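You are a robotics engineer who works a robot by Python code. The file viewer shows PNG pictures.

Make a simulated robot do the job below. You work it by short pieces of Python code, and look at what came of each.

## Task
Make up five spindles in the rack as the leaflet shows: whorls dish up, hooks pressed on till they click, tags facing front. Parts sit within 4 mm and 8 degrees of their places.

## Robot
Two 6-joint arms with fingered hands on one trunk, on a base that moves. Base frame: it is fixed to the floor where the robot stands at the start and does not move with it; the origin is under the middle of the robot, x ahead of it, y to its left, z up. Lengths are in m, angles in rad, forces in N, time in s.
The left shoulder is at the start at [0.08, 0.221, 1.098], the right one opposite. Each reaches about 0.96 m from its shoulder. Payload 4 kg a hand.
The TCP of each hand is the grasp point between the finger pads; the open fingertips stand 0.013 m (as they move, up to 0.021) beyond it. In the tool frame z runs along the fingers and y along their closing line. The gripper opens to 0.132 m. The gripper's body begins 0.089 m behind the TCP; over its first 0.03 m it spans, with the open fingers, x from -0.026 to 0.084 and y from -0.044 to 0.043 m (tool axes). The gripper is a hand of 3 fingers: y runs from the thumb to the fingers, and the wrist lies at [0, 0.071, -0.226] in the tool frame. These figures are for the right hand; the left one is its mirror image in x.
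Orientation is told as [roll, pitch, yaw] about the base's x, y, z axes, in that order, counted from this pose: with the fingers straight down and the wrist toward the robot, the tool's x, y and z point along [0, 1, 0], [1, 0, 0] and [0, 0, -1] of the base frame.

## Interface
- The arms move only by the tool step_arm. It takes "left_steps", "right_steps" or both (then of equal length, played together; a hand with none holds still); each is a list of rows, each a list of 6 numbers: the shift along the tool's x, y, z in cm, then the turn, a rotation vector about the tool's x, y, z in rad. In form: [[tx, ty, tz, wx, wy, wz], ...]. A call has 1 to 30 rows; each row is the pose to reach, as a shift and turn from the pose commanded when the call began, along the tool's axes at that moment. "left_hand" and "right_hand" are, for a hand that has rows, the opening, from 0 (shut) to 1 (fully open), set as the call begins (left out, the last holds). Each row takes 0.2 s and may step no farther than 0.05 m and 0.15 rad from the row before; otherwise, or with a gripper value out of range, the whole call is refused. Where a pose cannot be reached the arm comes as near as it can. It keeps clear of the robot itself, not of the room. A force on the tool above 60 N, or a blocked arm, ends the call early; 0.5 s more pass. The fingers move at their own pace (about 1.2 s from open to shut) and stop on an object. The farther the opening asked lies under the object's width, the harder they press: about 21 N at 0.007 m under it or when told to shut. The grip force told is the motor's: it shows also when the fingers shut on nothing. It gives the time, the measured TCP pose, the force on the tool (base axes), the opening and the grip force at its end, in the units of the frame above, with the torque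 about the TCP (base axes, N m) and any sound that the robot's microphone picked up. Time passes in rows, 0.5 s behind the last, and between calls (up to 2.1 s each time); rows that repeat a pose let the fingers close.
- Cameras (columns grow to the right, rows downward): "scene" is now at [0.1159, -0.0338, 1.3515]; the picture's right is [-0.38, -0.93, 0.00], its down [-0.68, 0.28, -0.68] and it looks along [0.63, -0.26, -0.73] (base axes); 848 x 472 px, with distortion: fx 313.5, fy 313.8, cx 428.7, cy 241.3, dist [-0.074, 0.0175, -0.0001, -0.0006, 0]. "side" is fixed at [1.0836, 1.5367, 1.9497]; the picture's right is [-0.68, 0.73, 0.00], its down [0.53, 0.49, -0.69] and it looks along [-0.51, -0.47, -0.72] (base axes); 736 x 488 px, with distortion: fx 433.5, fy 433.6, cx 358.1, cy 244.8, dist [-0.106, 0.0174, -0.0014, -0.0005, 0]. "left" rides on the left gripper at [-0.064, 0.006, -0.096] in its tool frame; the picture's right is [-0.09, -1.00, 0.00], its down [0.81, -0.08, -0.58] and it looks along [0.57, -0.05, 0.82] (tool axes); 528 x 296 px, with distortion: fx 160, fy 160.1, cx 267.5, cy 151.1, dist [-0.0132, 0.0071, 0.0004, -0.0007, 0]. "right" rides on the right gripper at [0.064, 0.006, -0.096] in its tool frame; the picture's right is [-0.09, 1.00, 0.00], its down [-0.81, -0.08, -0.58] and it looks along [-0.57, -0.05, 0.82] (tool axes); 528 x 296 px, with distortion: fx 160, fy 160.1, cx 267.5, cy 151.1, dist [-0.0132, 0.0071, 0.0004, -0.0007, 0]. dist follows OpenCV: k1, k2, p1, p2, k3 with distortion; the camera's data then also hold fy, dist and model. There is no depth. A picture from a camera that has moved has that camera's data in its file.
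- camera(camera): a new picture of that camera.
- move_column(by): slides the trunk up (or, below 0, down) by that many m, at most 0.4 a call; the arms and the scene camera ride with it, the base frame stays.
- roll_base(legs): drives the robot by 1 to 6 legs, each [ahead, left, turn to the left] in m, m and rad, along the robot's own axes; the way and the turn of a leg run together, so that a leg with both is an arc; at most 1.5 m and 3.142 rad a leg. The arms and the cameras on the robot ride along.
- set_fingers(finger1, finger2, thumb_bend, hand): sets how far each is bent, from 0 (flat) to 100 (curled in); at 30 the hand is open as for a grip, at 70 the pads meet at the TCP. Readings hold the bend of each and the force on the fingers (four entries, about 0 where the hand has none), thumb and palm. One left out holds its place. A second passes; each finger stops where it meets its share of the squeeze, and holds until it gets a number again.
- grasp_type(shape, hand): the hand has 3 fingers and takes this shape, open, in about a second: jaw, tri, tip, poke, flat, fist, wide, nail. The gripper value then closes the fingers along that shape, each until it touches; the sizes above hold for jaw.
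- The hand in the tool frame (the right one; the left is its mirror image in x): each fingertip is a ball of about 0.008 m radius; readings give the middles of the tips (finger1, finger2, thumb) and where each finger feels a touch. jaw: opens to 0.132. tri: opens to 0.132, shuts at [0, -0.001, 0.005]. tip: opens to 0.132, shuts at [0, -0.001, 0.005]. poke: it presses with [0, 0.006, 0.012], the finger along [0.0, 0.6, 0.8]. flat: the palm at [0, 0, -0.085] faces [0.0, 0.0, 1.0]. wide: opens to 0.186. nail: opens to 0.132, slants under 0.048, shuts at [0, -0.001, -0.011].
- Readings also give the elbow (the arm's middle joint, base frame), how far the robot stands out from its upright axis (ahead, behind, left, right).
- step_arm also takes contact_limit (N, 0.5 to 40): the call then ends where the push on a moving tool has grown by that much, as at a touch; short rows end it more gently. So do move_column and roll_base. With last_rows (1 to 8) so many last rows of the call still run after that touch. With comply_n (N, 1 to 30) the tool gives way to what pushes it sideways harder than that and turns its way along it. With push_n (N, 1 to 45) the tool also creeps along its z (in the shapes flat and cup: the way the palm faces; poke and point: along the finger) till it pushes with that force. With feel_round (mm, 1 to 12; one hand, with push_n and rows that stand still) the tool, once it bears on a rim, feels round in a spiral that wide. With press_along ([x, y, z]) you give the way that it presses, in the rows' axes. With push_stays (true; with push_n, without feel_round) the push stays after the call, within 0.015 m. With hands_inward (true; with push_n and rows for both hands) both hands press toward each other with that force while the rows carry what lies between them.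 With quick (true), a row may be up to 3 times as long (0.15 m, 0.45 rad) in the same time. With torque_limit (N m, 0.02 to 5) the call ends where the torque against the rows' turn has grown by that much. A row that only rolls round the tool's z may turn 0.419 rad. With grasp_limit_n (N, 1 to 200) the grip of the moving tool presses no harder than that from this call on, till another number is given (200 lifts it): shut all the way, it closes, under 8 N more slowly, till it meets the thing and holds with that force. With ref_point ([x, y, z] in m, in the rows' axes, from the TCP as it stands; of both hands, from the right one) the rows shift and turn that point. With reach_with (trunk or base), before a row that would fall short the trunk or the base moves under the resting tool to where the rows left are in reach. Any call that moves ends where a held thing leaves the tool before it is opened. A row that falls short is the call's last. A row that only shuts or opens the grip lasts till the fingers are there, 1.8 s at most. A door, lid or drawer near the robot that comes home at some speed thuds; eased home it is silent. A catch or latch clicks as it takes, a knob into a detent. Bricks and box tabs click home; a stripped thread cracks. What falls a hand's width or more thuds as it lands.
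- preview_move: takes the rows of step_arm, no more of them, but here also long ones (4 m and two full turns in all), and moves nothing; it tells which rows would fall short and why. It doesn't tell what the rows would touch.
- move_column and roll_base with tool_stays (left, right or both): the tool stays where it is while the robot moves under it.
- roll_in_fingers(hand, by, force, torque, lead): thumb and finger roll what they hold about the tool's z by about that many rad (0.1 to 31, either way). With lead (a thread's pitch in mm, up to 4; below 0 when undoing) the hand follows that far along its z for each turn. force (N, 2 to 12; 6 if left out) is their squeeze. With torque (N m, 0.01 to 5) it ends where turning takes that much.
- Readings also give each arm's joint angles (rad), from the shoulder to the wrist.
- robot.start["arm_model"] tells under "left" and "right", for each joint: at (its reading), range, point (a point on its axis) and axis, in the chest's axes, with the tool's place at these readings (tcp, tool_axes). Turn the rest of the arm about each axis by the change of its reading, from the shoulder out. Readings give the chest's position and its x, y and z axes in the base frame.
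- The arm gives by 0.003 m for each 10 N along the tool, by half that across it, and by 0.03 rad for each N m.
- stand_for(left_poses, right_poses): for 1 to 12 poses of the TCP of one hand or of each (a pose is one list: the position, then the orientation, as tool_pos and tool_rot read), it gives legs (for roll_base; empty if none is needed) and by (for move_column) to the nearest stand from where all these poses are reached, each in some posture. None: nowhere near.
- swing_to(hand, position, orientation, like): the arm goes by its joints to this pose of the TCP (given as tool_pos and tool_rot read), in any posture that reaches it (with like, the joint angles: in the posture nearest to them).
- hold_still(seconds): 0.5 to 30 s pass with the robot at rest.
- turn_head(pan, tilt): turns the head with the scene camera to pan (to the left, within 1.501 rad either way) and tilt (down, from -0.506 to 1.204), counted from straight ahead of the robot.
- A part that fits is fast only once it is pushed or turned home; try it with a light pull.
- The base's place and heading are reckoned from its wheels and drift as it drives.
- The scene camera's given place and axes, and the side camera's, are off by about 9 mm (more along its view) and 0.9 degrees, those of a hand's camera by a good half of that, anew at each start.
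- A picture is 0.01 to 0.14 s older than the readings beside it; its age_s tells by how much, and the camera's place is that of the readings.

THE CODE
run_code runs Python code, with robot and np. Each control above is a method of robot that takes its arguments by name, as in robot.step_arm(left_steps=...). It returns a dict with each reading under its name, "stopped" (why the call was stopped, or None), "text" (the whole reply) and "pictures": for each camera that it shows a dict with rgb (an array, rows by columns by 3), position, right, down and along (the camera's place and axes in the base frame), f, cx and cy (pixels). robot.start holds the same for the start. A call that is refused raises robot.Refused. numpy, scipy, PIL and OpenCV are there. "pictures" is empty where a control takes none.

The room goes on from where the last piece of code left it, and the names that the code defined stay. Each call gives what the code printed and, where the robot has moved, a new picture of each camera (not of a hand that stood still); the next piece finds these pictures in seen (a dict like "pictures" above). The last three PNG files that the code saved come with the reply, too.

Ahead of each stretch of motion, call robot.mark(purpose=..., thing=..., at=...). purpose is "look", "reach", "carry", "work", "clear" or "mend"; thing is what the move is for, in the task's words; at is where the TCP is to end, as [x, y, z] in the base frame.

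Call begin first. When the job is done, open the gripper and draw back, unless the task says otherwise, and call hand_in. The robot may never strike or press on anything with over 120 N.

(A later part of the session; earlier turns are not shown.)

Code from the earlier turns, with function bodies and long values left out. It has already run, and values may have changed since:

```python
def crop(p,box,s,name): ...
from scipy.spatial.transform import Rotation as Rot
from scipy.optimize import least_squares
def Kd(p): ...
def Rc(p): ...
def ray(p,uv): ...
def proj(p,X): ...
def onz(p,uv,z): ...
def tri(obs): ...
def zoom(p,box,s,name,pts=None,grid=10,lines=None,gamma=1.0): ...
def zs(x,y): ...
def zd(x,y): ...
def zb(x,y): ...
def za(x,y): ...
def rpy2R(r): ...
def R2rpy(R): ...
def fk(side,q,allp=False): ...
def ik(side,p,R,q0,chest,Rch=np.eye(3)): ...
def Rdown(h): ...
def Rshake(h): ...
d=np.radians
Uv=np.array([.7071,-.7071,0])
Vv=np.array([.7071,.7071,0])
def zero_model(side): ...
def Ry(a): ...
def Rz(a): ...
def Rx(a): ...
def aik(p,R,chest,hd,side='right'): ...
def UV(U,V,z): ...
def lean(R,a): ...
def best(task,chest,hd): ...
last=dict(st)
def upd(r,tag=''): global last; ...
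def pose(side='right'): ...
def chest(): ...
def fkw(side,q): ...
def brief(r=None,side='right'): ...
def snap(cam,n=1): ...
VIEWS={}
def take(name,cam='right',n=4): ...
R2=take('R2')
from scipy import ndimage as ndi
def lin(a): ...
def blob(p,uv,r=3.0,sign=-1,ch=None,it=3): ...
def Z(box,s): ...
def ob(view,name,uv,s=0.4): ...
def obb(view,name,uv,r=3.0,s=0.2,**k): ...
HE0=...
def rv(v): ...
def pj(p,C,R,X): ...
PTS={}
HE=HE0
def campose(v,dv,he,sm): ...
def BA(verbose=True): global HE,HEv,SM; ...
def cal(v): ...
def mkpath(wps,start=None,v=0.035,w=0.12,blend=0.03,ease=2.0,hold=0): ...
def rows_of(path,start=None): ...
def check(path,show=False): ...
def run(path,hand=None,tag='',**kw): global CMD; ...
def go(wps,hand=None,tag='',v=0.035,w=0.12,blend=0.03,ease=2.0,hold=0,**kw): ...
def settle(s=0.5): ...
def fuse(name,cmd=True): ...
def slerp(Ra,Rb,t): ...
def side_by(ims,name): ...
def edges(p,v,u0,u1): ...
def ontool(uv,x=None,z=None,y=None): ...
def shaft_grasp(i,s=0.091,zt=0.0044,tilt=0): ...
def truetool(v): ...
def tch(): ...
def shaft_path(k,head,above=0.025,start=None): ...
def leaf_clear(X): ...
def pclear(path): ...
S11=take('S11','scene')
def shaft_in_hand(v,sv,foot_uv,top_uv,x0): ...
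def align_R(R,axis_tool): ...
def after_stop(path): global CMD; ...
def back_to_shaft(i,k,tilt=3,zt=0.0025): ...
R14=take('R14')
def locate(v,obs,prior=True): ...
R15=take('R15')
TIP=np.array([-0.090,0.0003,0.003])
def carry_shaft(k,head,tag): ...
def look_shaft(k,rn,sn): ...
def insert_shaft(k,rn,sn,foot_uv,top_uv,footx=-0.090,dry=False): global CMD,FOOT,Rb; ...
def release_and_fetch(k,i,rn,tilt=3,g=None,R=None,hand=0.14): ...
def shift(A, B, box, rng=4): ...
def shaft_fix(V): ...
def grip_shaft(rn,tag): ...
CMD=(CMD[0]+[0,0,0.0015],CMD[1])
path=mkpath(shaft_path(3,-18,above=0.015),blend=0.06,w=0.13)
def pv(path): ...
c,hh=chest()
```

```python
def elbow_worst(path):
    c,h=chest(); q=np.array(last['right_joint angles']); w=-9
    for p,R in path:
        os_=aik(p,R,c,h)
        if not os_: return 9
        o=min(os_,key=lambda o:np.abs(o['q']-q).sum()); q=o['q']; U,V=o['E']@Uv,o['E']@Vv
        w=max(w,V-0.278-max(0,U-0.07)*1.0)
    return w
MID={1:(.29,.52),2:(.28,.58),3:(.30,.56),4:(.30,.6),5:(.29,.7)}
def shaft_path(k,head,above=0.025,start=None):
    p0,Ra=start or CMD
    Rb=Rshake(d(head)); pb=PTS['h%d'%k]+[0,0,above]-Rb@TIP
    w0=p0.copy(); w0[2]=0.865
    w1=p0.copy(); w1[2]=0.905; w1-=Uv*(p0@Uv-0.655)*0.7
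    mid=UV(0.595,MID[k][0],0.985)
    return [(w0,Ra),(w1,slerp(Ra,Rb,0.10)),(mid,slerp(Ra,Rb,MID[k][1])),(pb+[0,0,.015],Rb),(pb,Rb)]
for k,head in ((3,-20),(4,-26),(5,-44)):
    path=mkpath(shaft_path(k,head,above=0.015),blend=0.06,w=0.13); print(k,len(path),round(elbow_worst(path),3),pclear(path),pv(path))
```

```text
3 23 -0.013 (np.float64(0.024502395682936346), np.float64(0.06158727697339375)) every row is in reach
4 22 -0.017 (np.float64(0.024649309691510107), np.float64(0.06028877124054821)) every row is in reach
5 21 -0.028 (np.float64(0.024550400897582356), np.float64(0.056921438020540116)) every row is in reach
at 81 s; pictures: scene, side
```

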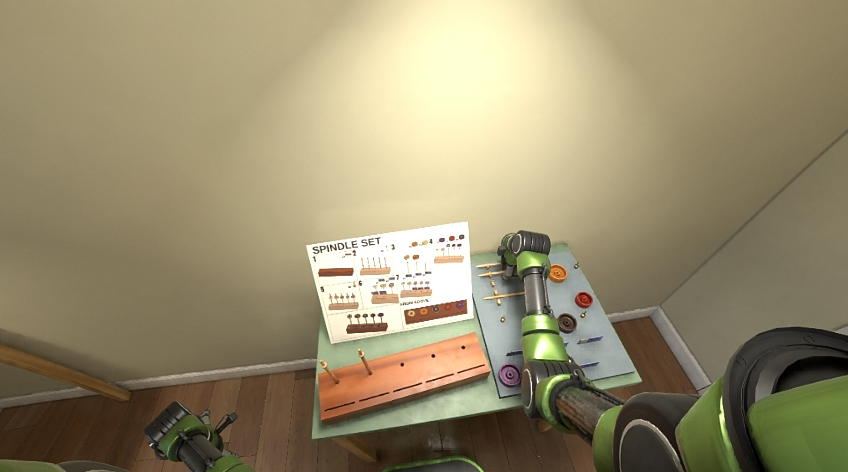

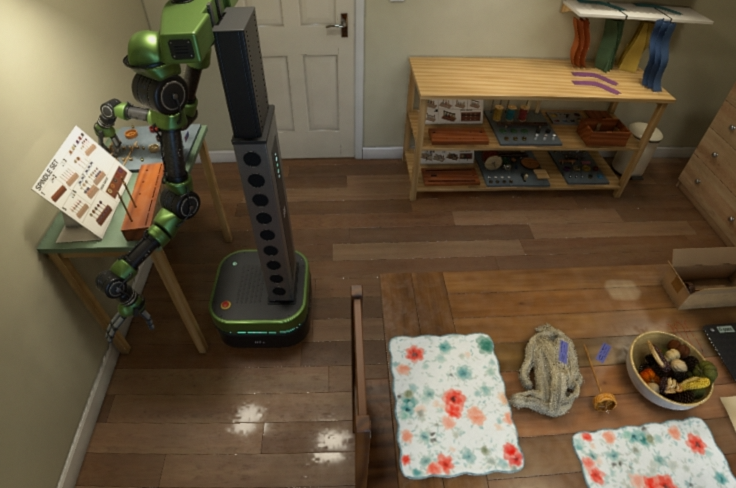

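```python
carry_shaft(3,-20,'carry s4'); look_shaft(3,'R18','S18')
```

```text
23 0.1334652308708706 (np.float64(0.024502395682936346), np.float64(0.06158727697339375))
every row is in reach
[carry s4] t 86.5 stop None | pos [ 0.7206 -0.0119  0.9672] err mm [ 0.4 -2.5 -0.1] mrad [-1.  0.  5.] F [-0.8, -0.7, 0.5] T [0.0, 0.0, 0.05] gap 0.0053 grip 10.0
    ["right joints allow a turn about the tool's z of: [0.873, -4.887]"]
touch [[0.0107, 0.0024, 0.003], [-0.0126, 0.0041, 0.003], [-0.0004, -0.0036, 0.0031]] tips [[0.0115, 0.0096, 0.0053], [-0.0122, 0.0097, 0.0035], [0.0007, -0.0101, 0.0028]] ff [4.4, 4.6, 0.0, 0.0, 9.5, 0.1] gap 0.0053 grip 10.0
scene box (374, 313, 424, 373)
at 86 s; pictures: scene, right, side, a.png, b.png
```

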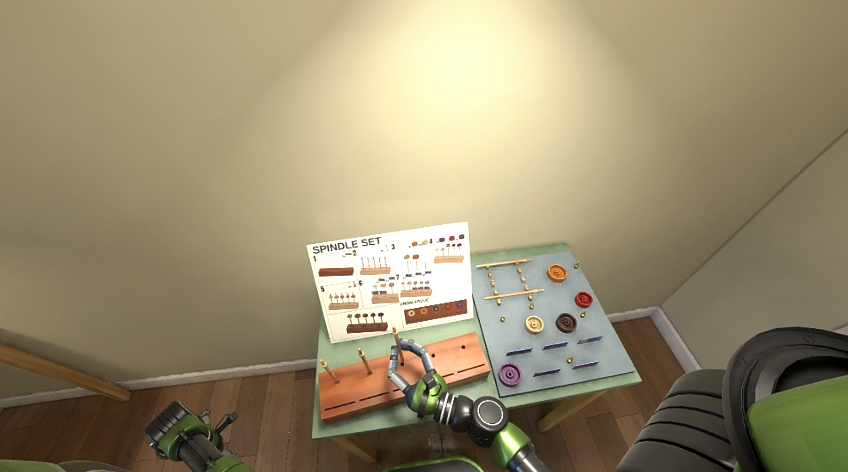

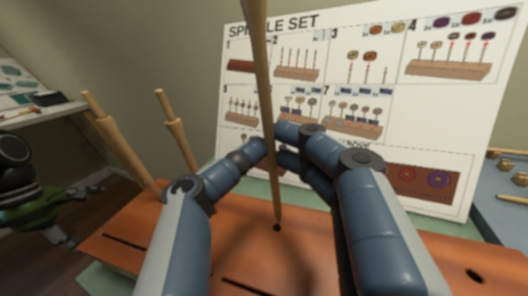

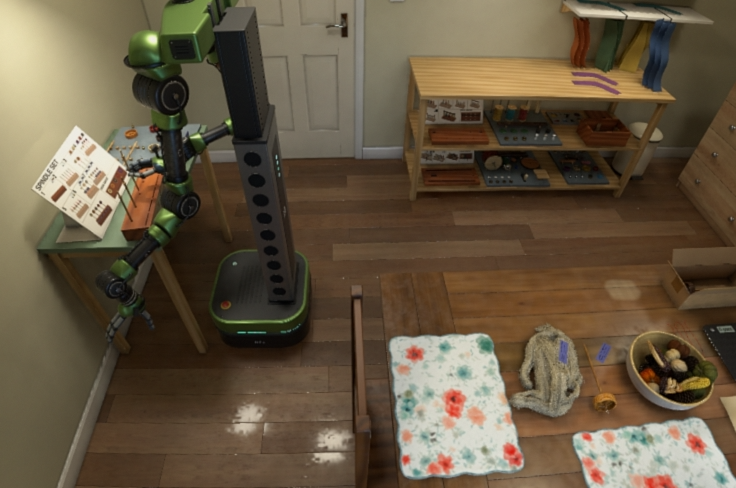

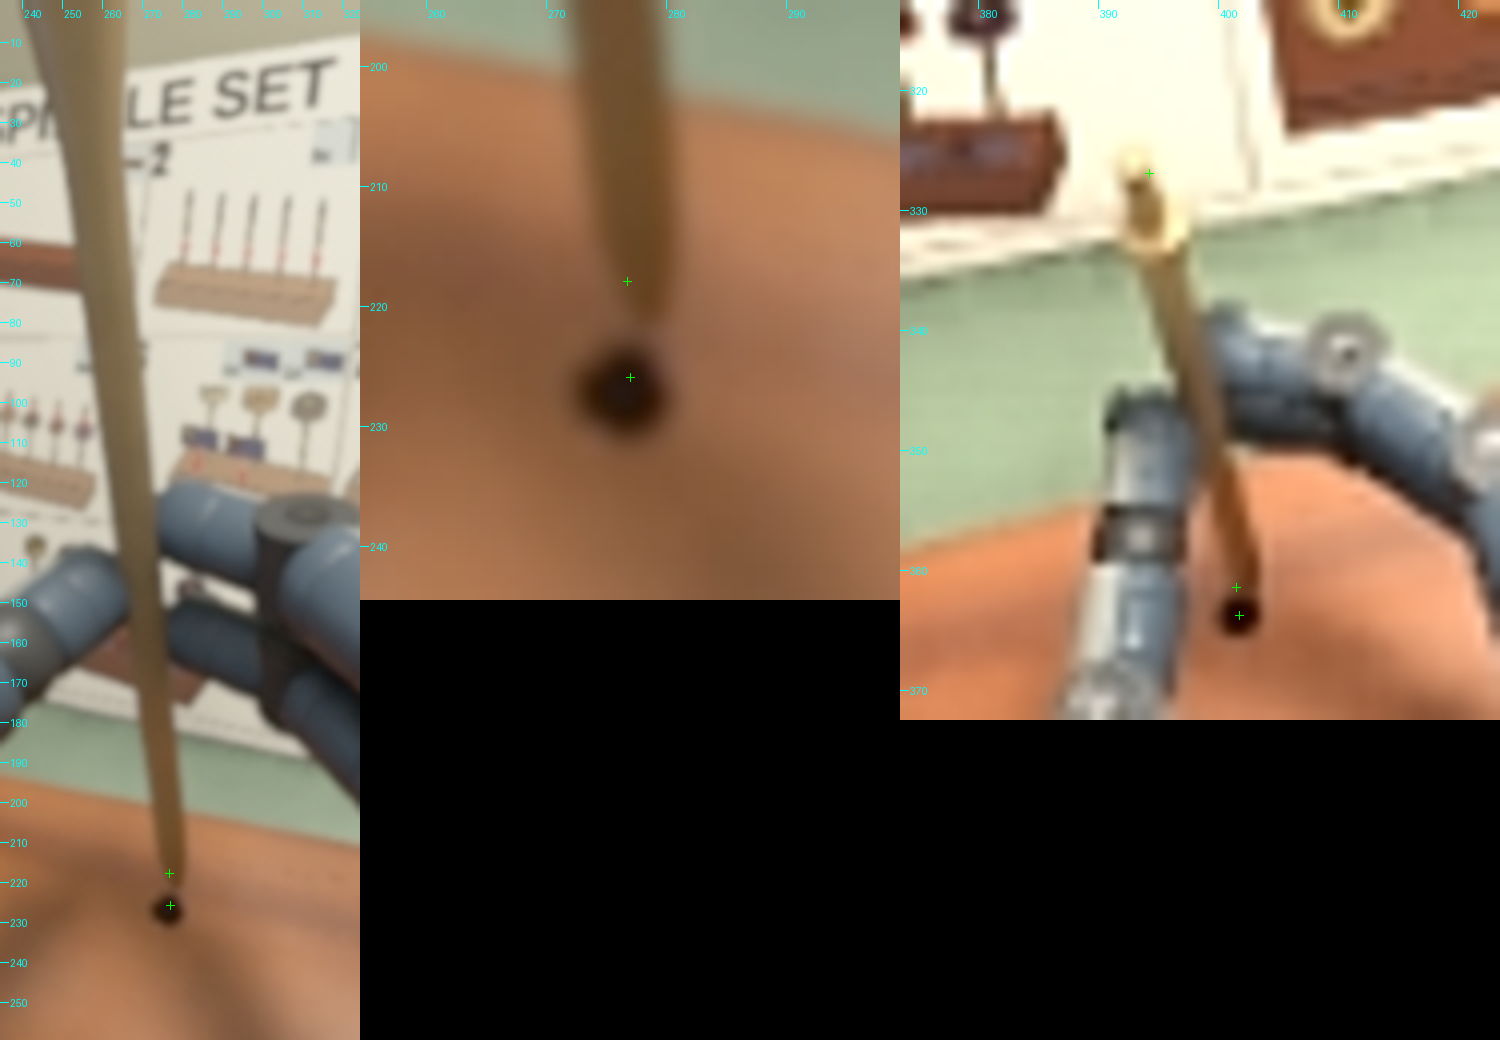

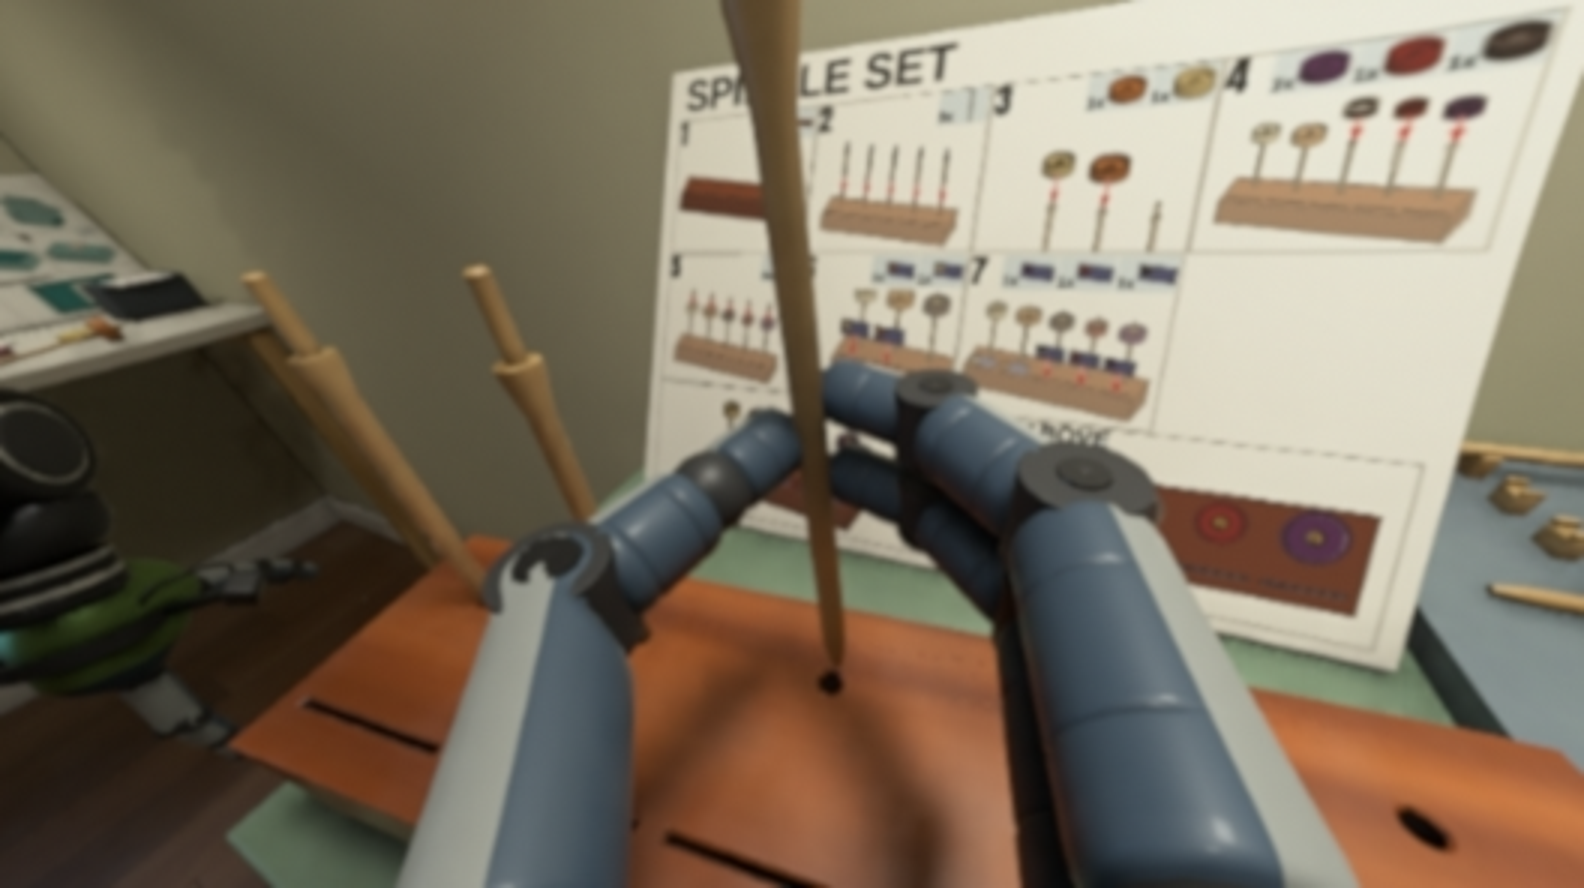

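```python
insert_shaft(3,'R18','S18',(278.2,220.4),Z((374,313),12)(1134-900,165))
```

```text
res [[0.0, -0.0]] true-cmd mm [ 1.  -1.6  0.2] mrad [-0.3 -0.3  2.8]
hole [-0.1052 -0.0009  0.0015] foot [-0.09    0.0016  0.0001] top [ 0.105  -0.0017  0.0044]
[insert 3] t 90.5 stop stopped in row 18 (right hand): the force on the tool changed by as much as was asked; the commanded pose now lies on the row's line, as far along as the tool got | pos [ 0.7204 -0.0086  0.9035] err mm [-0.5  1.3  6.2] mrad [-1.  2.  2.] F [-0.4, -0.8, -0.2] T [-0.01, -0.03, 0.02] gap 0.0054 grip 10.2
    ["right joints allow a turn about the tool's z of: [0.698, -0.698]", "stopped in row 18 (right hand): the force on the tool changed by as much as was asked; the commanded pose now lies on the row's line, as far along as the tool got"]
touch [[0.0111, 0.0043, 0.0038], [-0.0127, 0.0038, 0.0028], [-0.0004, -0.0036, 0.0026]] tips [[0.0115, 0.0096, 0.0053], [-0.0122, 0.0097, 0.0035], [0.0007, -0.0101, 0.0028]] ff [4.8, 4.9, 0.0, 0.0, 9.3, 0.0] gap 0.0054 grip 10.2
depth 0.048790015818698684
at 90 s; pictures: scene, right, side, a.png
```

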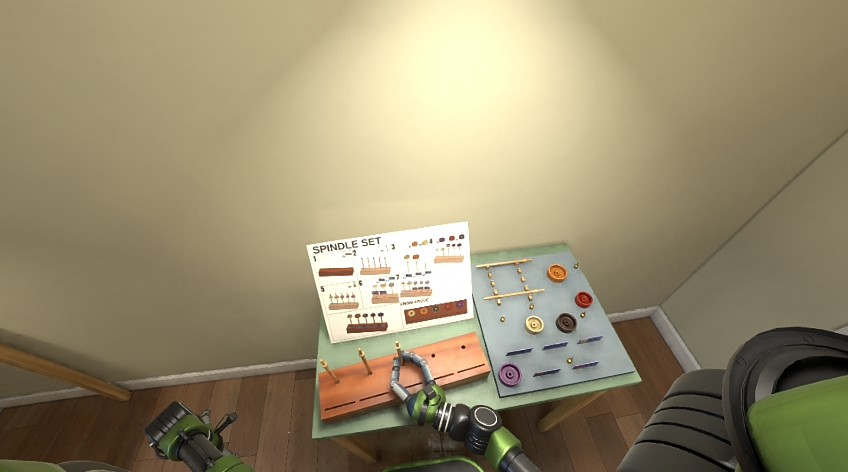

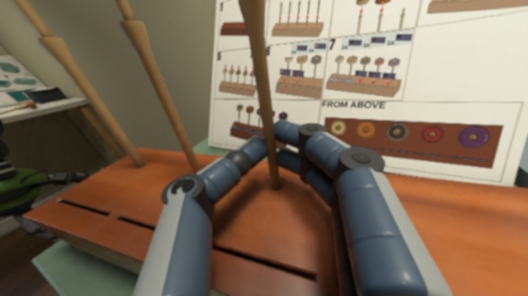

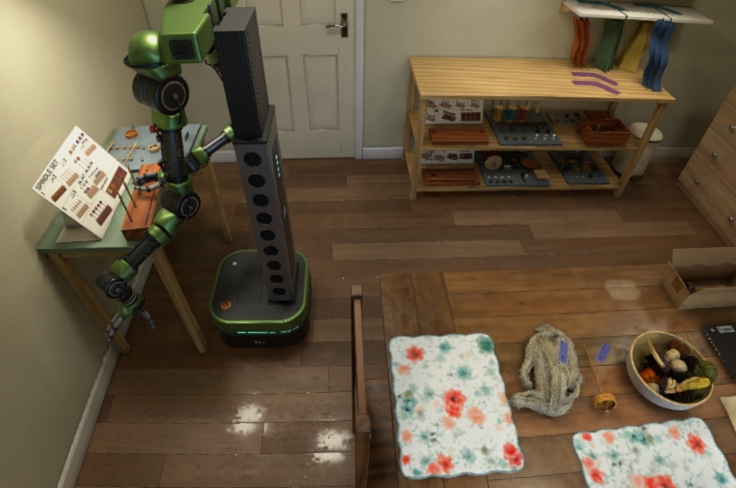

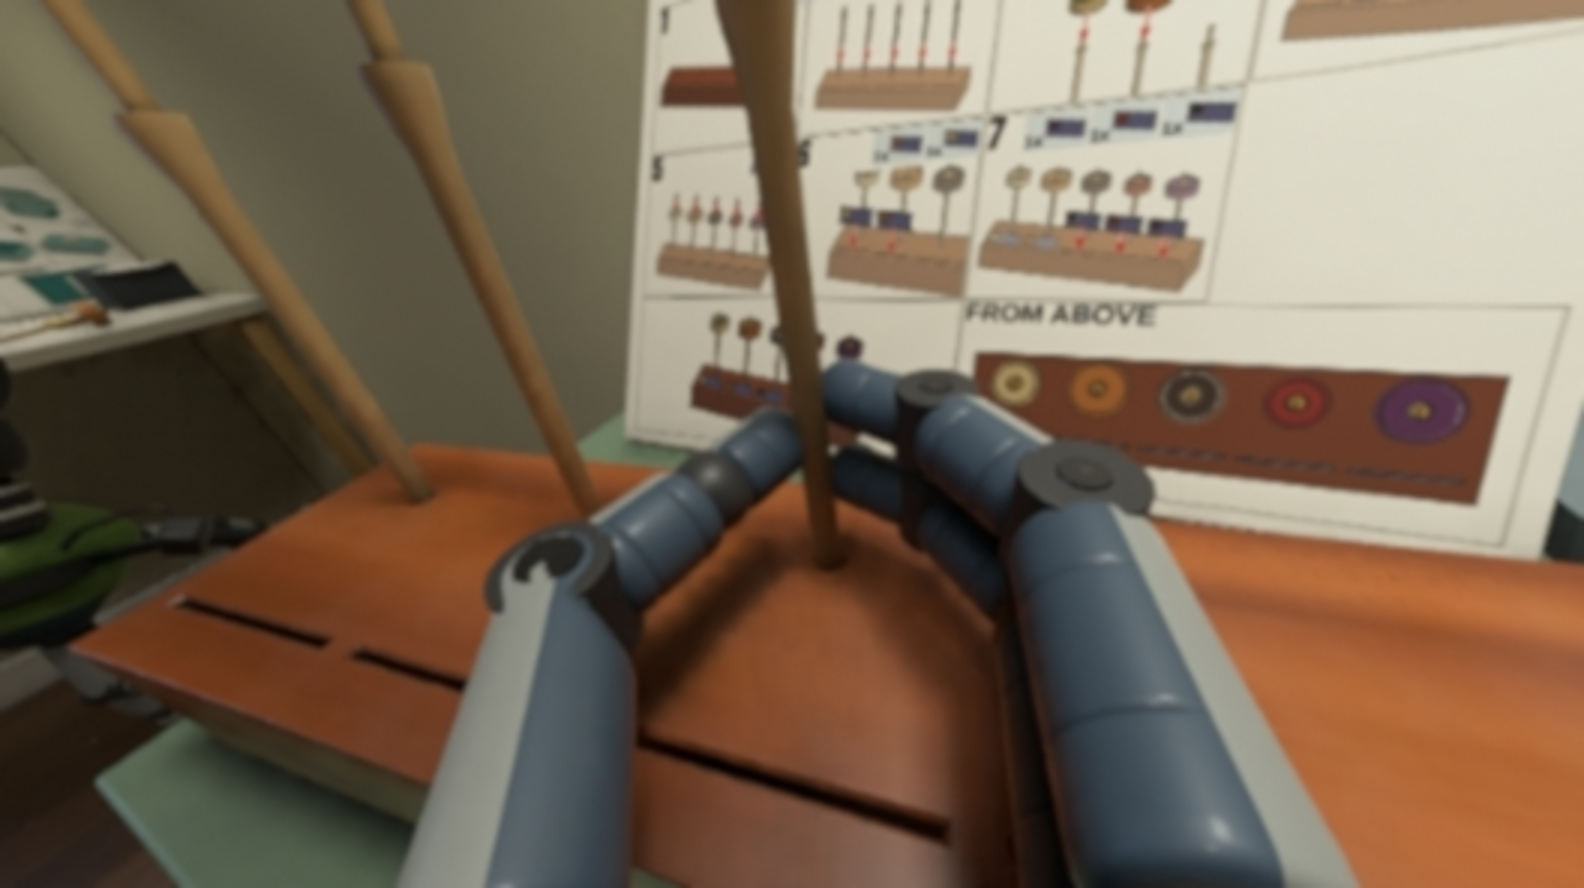

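```python
s=cal('S11')
side_by([zoom(S11,(120,360,320,420),5,None),zoom(S11,(590,290,690,340),5,None)],'a.png')
for uv in [(475,254),(565,243.5)]: X=onz(s,uv,0.805); print('table back',X@Uv,X@Vv)
for uv in [(140,397),(300,378),(610,324),(650,317)]: X=onz(s,uv,0.0); print('floor line',X@Uv,X@Vv)
```

```text
table back 0.8873683360512995 0.22565786507506141
table back 0.8905823476645779 -0.10975878540259378
floor line 0.8047201913545886 1.9067264659266838
floor line 0.8180974219207227 1.0772192762883133
floor line 0.8887341251947797 -0.6687411901141197
floor line 0.8931757632436828 -0.9348015596959375
at 90 s; pictures: a.png
```

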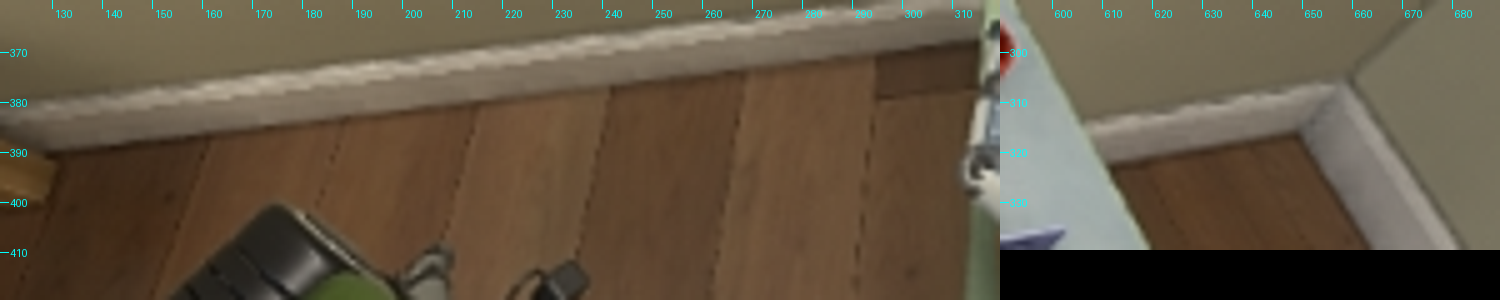

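```python
def back_to_shaft(i,k,tilt=3,zt=0.0025):
    p0,Ra=CMD; g,R=shaft_grasp(i,tilt=tilt,zt=zt)
    w0=p0-Ra[:,2]*0.035+[0,0,0.004]
    mid=UV(0.585,MID[k][0]+.005,0.955)
    w1=g+[0,0,0.065]-Uv*(g@Uv-0.655)*0.4
    return [(w0,Ra),(mid,slerp(R,Ra,MID[k][1]-.03)),(w1,slerp(R,Ra,0.08)),(g-R[:,2]*0.028,R)],g,R
wps,g_,R_=back_to_shaft(5,3); path=mkpath(wps+[(g_,R_)],blend=0.05,w=0.13); print(len(path),elbow_worst(path),pv(path[:30]))
release_and_fetch(3,5,'R19'); x=shaft_fix(VIEWS['R19'])
```

```text
23 -0.018565057889270264 every row is in reach
[release] t 92.7 stop None | pos [0.6867 0.0024 0.9061] err mm [-1.3  0.4  0.9] mrad [-1.  2.  2.] F [-1.1, 0.7, 0.6] T [-0.02, -0.02, -0.03] gap 0.0189 grip 0.1
    ["right joints allow a turn about the tool's z of: [0.698, -0.524]"]
22 0.12494140706825174 0.038029816367174146
[to s5] t 97.7 stop None | pos [ 0.6832 -0.4675  0.8384] err mm [-2.7  0.5  0.7] mrad [1. 5. 0.] F [-0.3, 0.6, -0.3] T [0.01, 0.02, 0.01] gap 0.019 grip 0.0
    ["right joints allow a turn about the tool's z of: [0.0, -1.745]"]
shift near [-6.0758  1.1197] far [-3.6256  1.2032]
shaft offset against R14, tool mm [-0.1021 -3.3596 -1.0853]
at 98 s; pictures: scene, right, side, a.png, b.png
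```

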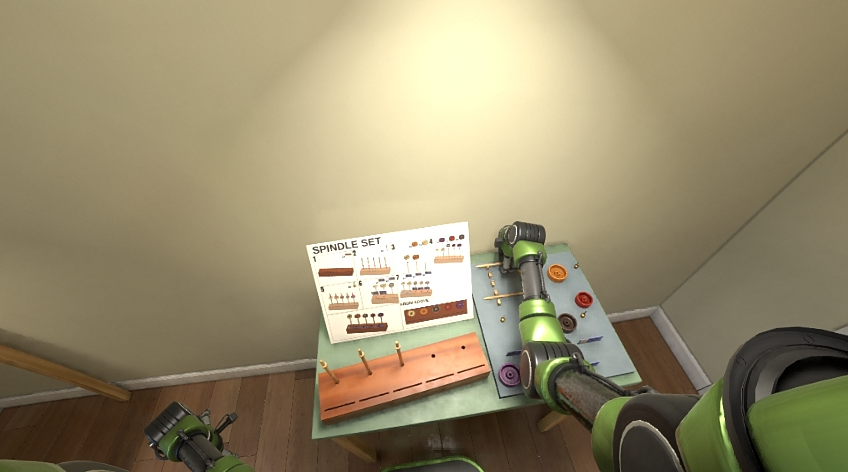

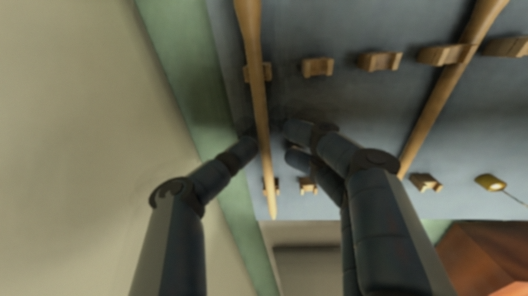

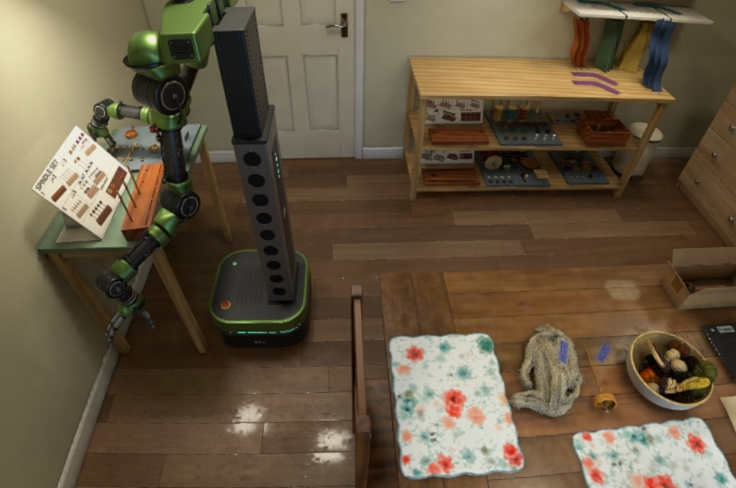

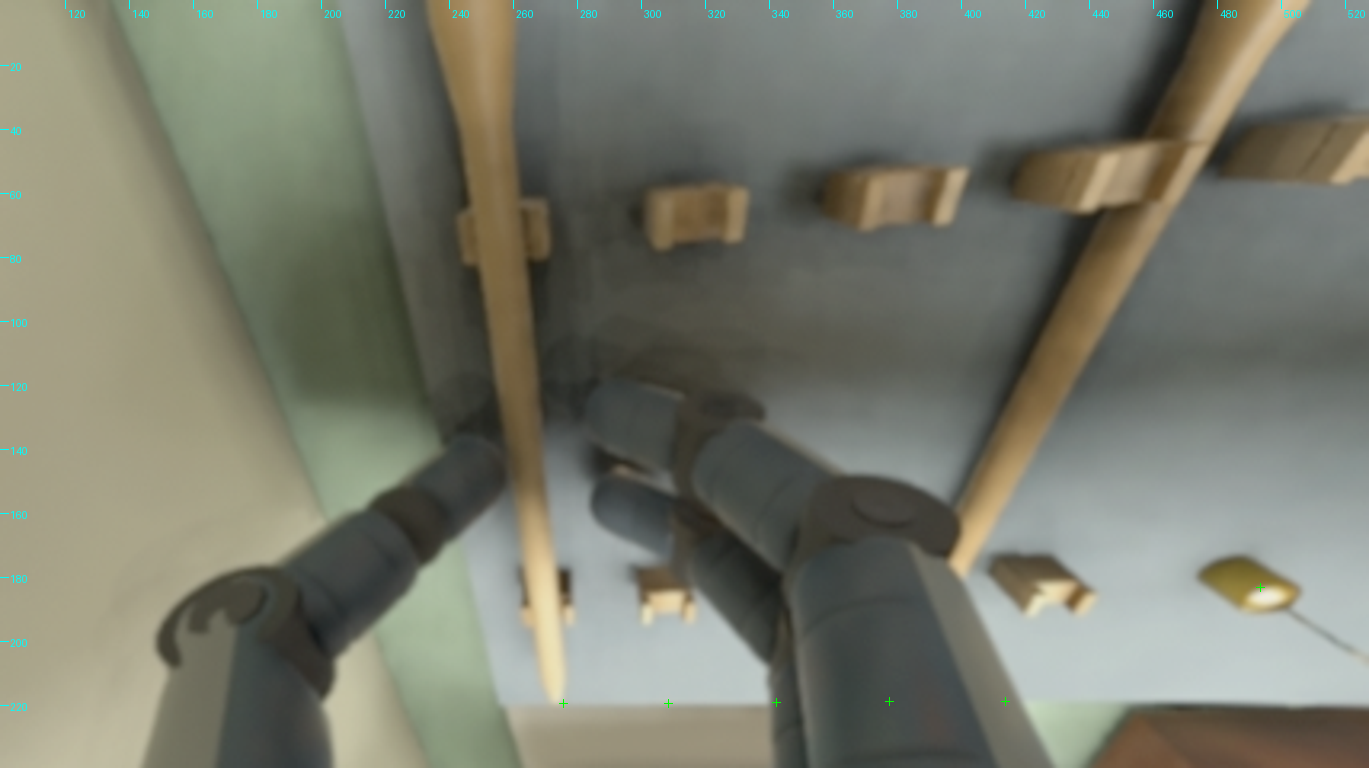

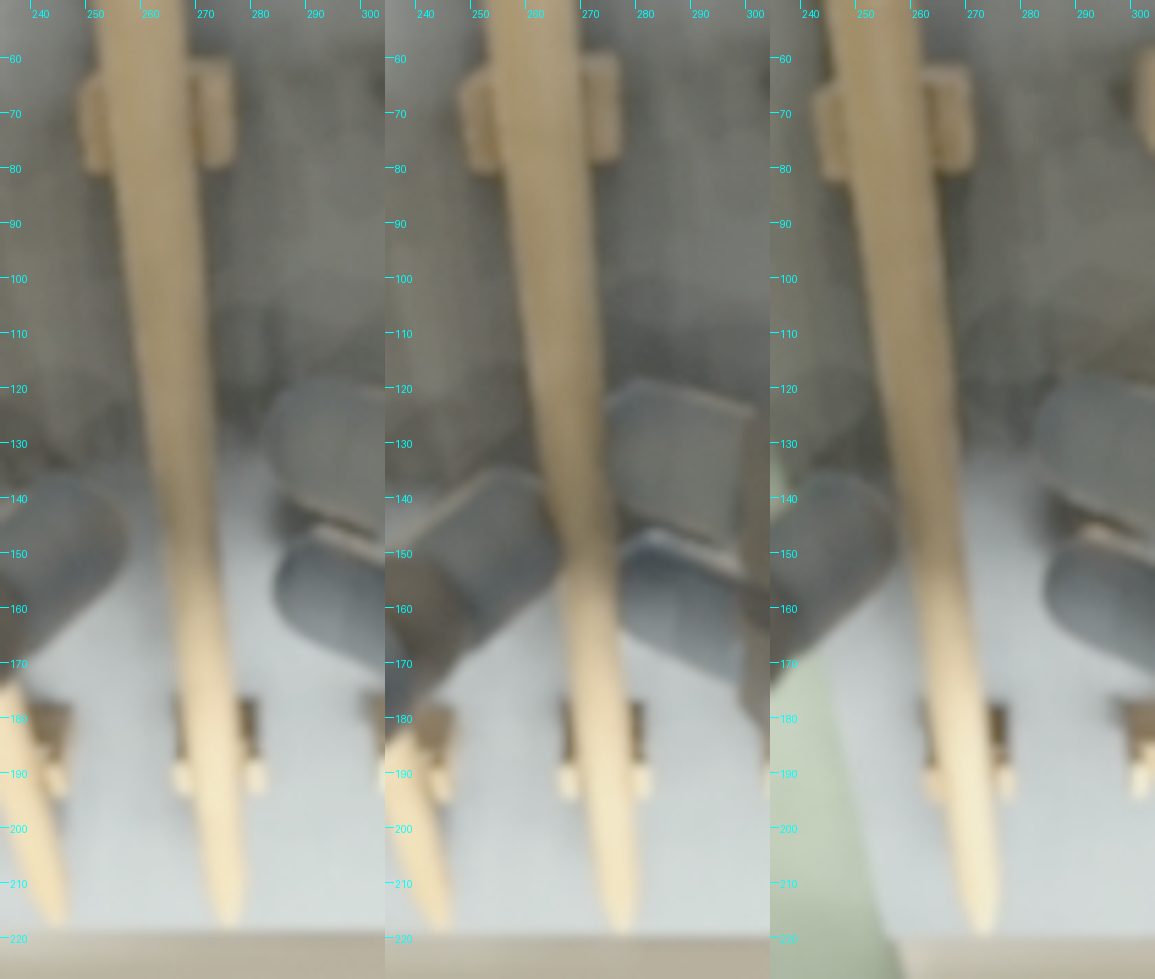

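```python
KP=np.diag([.002]*3+[.004]*3)**2
def skew(v): return np.array([[0,-v[2],v[1]],[v[2],0,-v[0]],[-v[1],v[0],0]])
def kf_move(dp):
    global KP
    F=np.eye(6); F[:3,3:]=-skew(dp); KP=F@KP@F.T+np.diag([.00015]*3+[.0002]*3)**2
def kf_meas(p,R=None,sp=.0011,sr=.0028):
    global KP,CMD
    y=p-CMD[0]; H=np.eye(6)[:3]; Rm=np.diag(np.broadcast_to(sp,3)**2)
    if R is not None: y=np.r_[y,Rot.from_matrix(R@CMD[1].T).as_rotvec()]; H=np.eye(6); Rm=np.diag(np.r_[np.broadcast_to(sp,3),[sr]*3]**2)
    K=KP@H.T@np.linalg.inv(H@KP@H.T+Rm); e=K@y; KP=(np.eye(6)-K@H)@KP; CMD=(CMD[0]+e[:3],rv(e[3:])@CMD[1])
def run(path,hand=None,tag='',**kw):
    global CMD,KP
    assert check(path)>-0.02
    if hand is not None: kw['right_hand']=float(hand)
    p0=CMD[0].copy(); last.pop('right_touch',None)
    r=upd(robot.step_arm(right_steps=rows_of(path),**kw),tag); p,R=pose(); F=np.array(r['right_force'])
    moved=np.linalg.norm(p-p0)>0.002
    if r['stopped'] and "on the row's line" in r['stopped']:
        pts=np.array([p0]+[a[0] for a in path]); bestd=None
        for i in range(len(path)):
            s=pts[i+1]-pts[i]; L=np.linalg.norm(s)
            if L<1e-6: continue
            u=np.clip((p-pts[i])@s/L**2,0,1); q=pts[i]+u*s; dd=np.linalg.norm(q-p)
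            if bestd is None or dd<bestd[0]: bestd=(dd,q,s/L,path[i][1])
        CMD=(bestd[1],bestd[3].copy()); kf_move(CMD[0]-p0); KP[:3,:3]+=np.outer(bestd[2],bestd[2])*.0012**2
    elif r['stopped']: CMD=(p,R); KP=np.diag([.0012]*3+[.003]*3)**2
    else:
        CMD=(path[-1][0].copy(),path[-1][1].copy()); kf_move(CMD[0]-p0)
        if 'push_n' in kw or 'comply_n' in kw: CMD=(p,CMD[1]); KP[:3,:3]+=np.eye(3)*.0015**2
        elif moved and np.linalg.norm(F)<2.5: kf_meas(p,R)
    print('[%s] t %.1f stop %s | pos'%(tag,r['clock'],(r['stopped'] or '')[:60]),p,'err mm',np.round(1000*(p-path[-1][0]),1),'mrad',np.round(1000*Rot.from_matrix(R@path[-1][1].T).as_rotvec()),'F',r['right_force'],'T',r['right_wrist_torque'],'gap',r['right_finger_gap'],'grip',r['right_grip_force'])
    extra=[l for l in r['text'].split('\n') if not l.startswith(('left_','right_','right joints','clock','trunk tr','robot x','stands','chest','head','stopped in'))]
    if extra: print('   ',extra)
    return r
def fuse(name,free=True):
    p=VIEWS[name]; t,R=p['tool']; tc=p['position']-R@HE0[0]; Rcam=Rc(p)@HE0[1].T
    if free: kf_meas(tc,Rcam,sp=.0014,sr=.004)
    p['tool']=CMD if free else ((t+tc+CMD[0])/3,CMD[1]); p['sig']=[.0007]*3+[.0018]*3 if free else [.001]*3+[.003]*3
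    p['read']=(t,R); p['cmd']=CMD; p['camtcp']=tc
def after_stop(path): pass
# seed with the two readings of this pose and the picture
V=VIEWS['R19']; kf_meas(*V['read']); kf_meas(V['camtcp'],Rc(V)@HE0[1].T,sp=.0014,sr=.004)
t14,R14_=truetool('R14'); s3=R14_.T@((PTS['s3b']+PTS['s3c'])/2-t14)
tv=(PTS['s5b']+PTS['s5c'])/2-CMD[1]@(s3+x); print(1000*(tv-CMD[0])); kf_meas(tv,sp=.0008)
print(1000*(CMD[0]-V['cmd'][0]),1000*Rot.from_matrix(CMD[1]@V['cmd'][1].T).as_rotvec())
def grip_shaft(rn,tag):
    x=shaft_fix(VIEWS[rn]); mv=x+np.array([0,0.0003,0.0010]); mv[0]=0
    g=CMD[0]+CMD[1]@mv; R=CMD[1]
    if np.linalg.norm(mv)>0.0025: run([(g,R)],tag='centre')
    run([CMD if np.linalg.norm(mv)>0.0025 else (g,R)]*7,hand=0,tag=tag); tch()
    V=take(rn+'g');fuse(rn+'g')
    side_by([zoom(p,(235,50,305,228),5.5,None,gamma=.45) for p in (R15,V)],'a.png')
grip_shaft('R19','grip s5')
```

```text
[-0.5753  1.3345 -0.4227]
[-1.8781  1.6888  0.136 ] [0.4462 4.5188 0.2723]
shift near [-6.0758  1.1197] far [-3.6256  1.2032]
shaft offset against R14, tool mm [-0.1021 -3.3596 -1.0853]
[centre] t 98.5 stop  | pos [ 0.6852 -0.4692  0.8371] err mm [-1.  -0.8 -1. ] mrad [-1. -1.  0.] F [-0.3, 0.3, -0.5] T [0.02, 0.0, -0.02] gap 0.019 grip 0.0
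[grip s5] t 100.4 stop  | pos [ 0.6857 -0.4694  0.8372] err mm [-0.3 -0.8 -0.7] mrad [-1. -0.  0.] F [0.4, -1.2, 0.8] T [-0.06, -0.06, -0.01] gap 0.0046 grip 9.4
touch [[0.0114, 0.0044, 0.0047], [-0.0123, 0.0041, 0.0041], [-0.0001, -0.0037, 0.0044]] tips [[0.0121, 0.0097, 0.005], [-0.0123, 0.0102, 0.0055], [0.0002, -0.0101, 0.0045]] ff [5.3, 3.6, 0.1, 0.0, 9.3, 0.0] gap 0.0046 grip 9.4
at 100 s; pictures: scene, right, side, a.png
```

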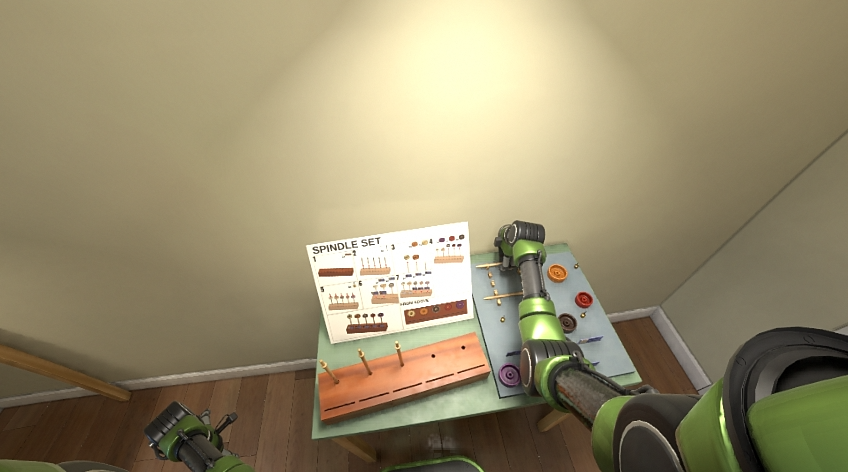

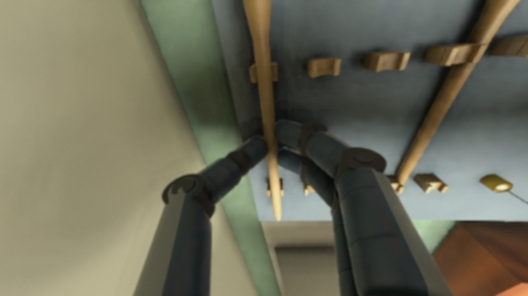

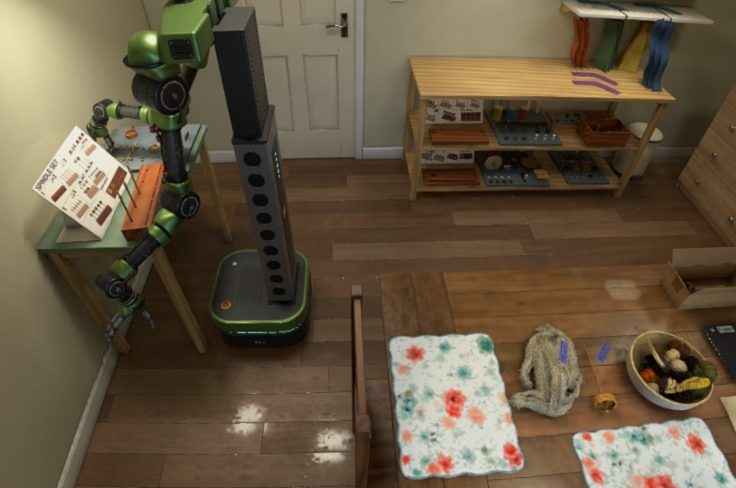

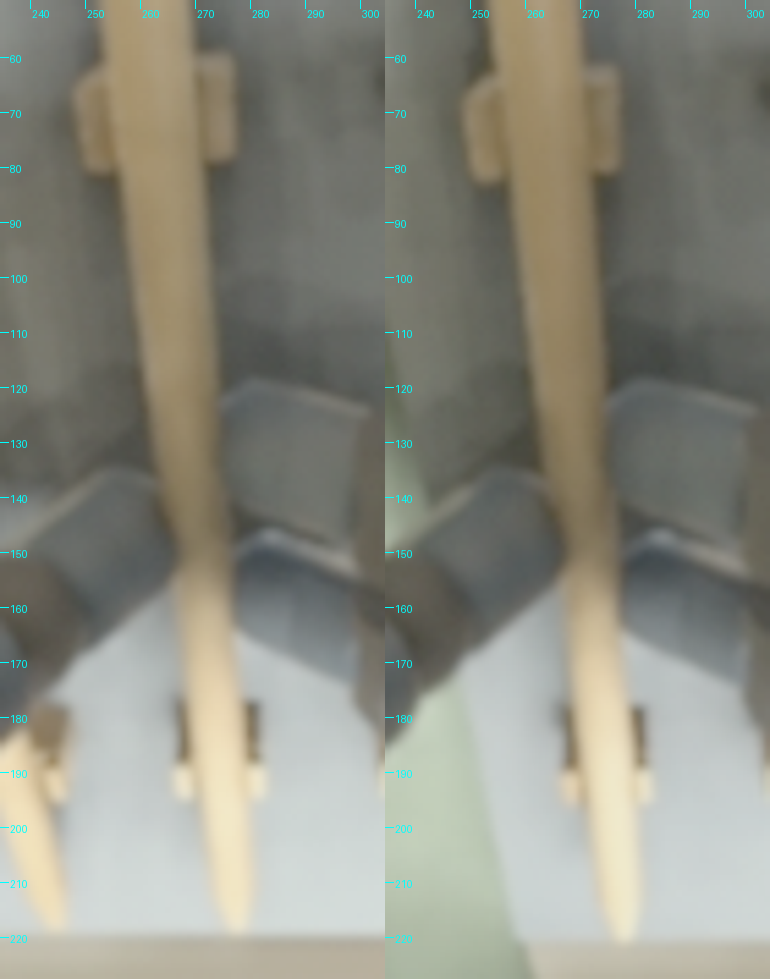

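```python
carry_shaft(4,-26,'carry s5'); look_shaft(4,'R20','S20')
```

```text
23 0.1237282852052437 (np.float64(0.019886725944227867), np.float64(0.05462426842345101))
Traceback (most recent call last):
  File "code57", line 2, in <module>
    carry_shaft(4,-26,'carry s5'); look_shaft(4,'R20','S20')
    ~~~~~~~~~~~^^^^^^^^^^^^^^^^^^
  File "code45", line 5, in carry_shaft
    path=mkpath(shaft_path(k,head,above=0.015),blend=0.06,w=0.13); print(len(path),check(path),pclear(path)); assert pclear(path)[0]>0.02
                                                                                                                     ^^^^^^^^^^^^^^^^^^^^
AssertionError
at 100 s; pictures: none, as the robot has not moved
```

```python
def shaft_path(k,head,above=0.025,start=None):
    p0,Ra=start or CMD
    Rb=Rshake(d(head)); pb=PTS['h%d'%k]+[0,0,above]-Rb@TIP
    w0=p0.copy(); w0[2]=0.865
    w1=p0.copy(); w1[2]=0.91; w1-=Uv*(p0@Uv-0.665)
    mid=UV(0.595,MID[k][0],0.985)
    return [(w0,Ra),(w1,slerp(Ra,Rb,0.14)),(mid,slerp(Ra,Rb,MID[k][1])),(pb+[0,0,.015],Rb),(pb,Rb)]
carry_shaft(4,-26,'carry s5'); look_shaft(4,'R20','S20')
```

```text
23 0.1236171231289056 (np.float64(0.028007537807767935), np.float64(0.07421247009910009))
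every row is in reach
[carry s5] t 105.6 stop  | pos [ 0.6703 -0.0752  0.9687] err mm [-1.3 -0.3  1.4] mrad [-0. -6. -1.] F [-0.3, -1.3, -0.2] T [0.02, 0.03, -0.03] gap 0.0042 grip 10.6
touch [[0.0106, 0.0039, 0.0064], [-0.0115, 0.0034, 0.0044], [-0.0002, -0.0036, 0.0038]] tips [[0.0117, 0.009, 0.0053], [-0.0123, 0.0102, 0.0055], [0.0002, -0.0101, 0.0045]] ff [4.6, 4.1, 0.0, 0.0, 8.7, 0.1] gap 0.0042 grip 10.6
scene box (408, 304, 458, 364)
at 106 s; pictures: scene, right, side, a.png, b.png
```

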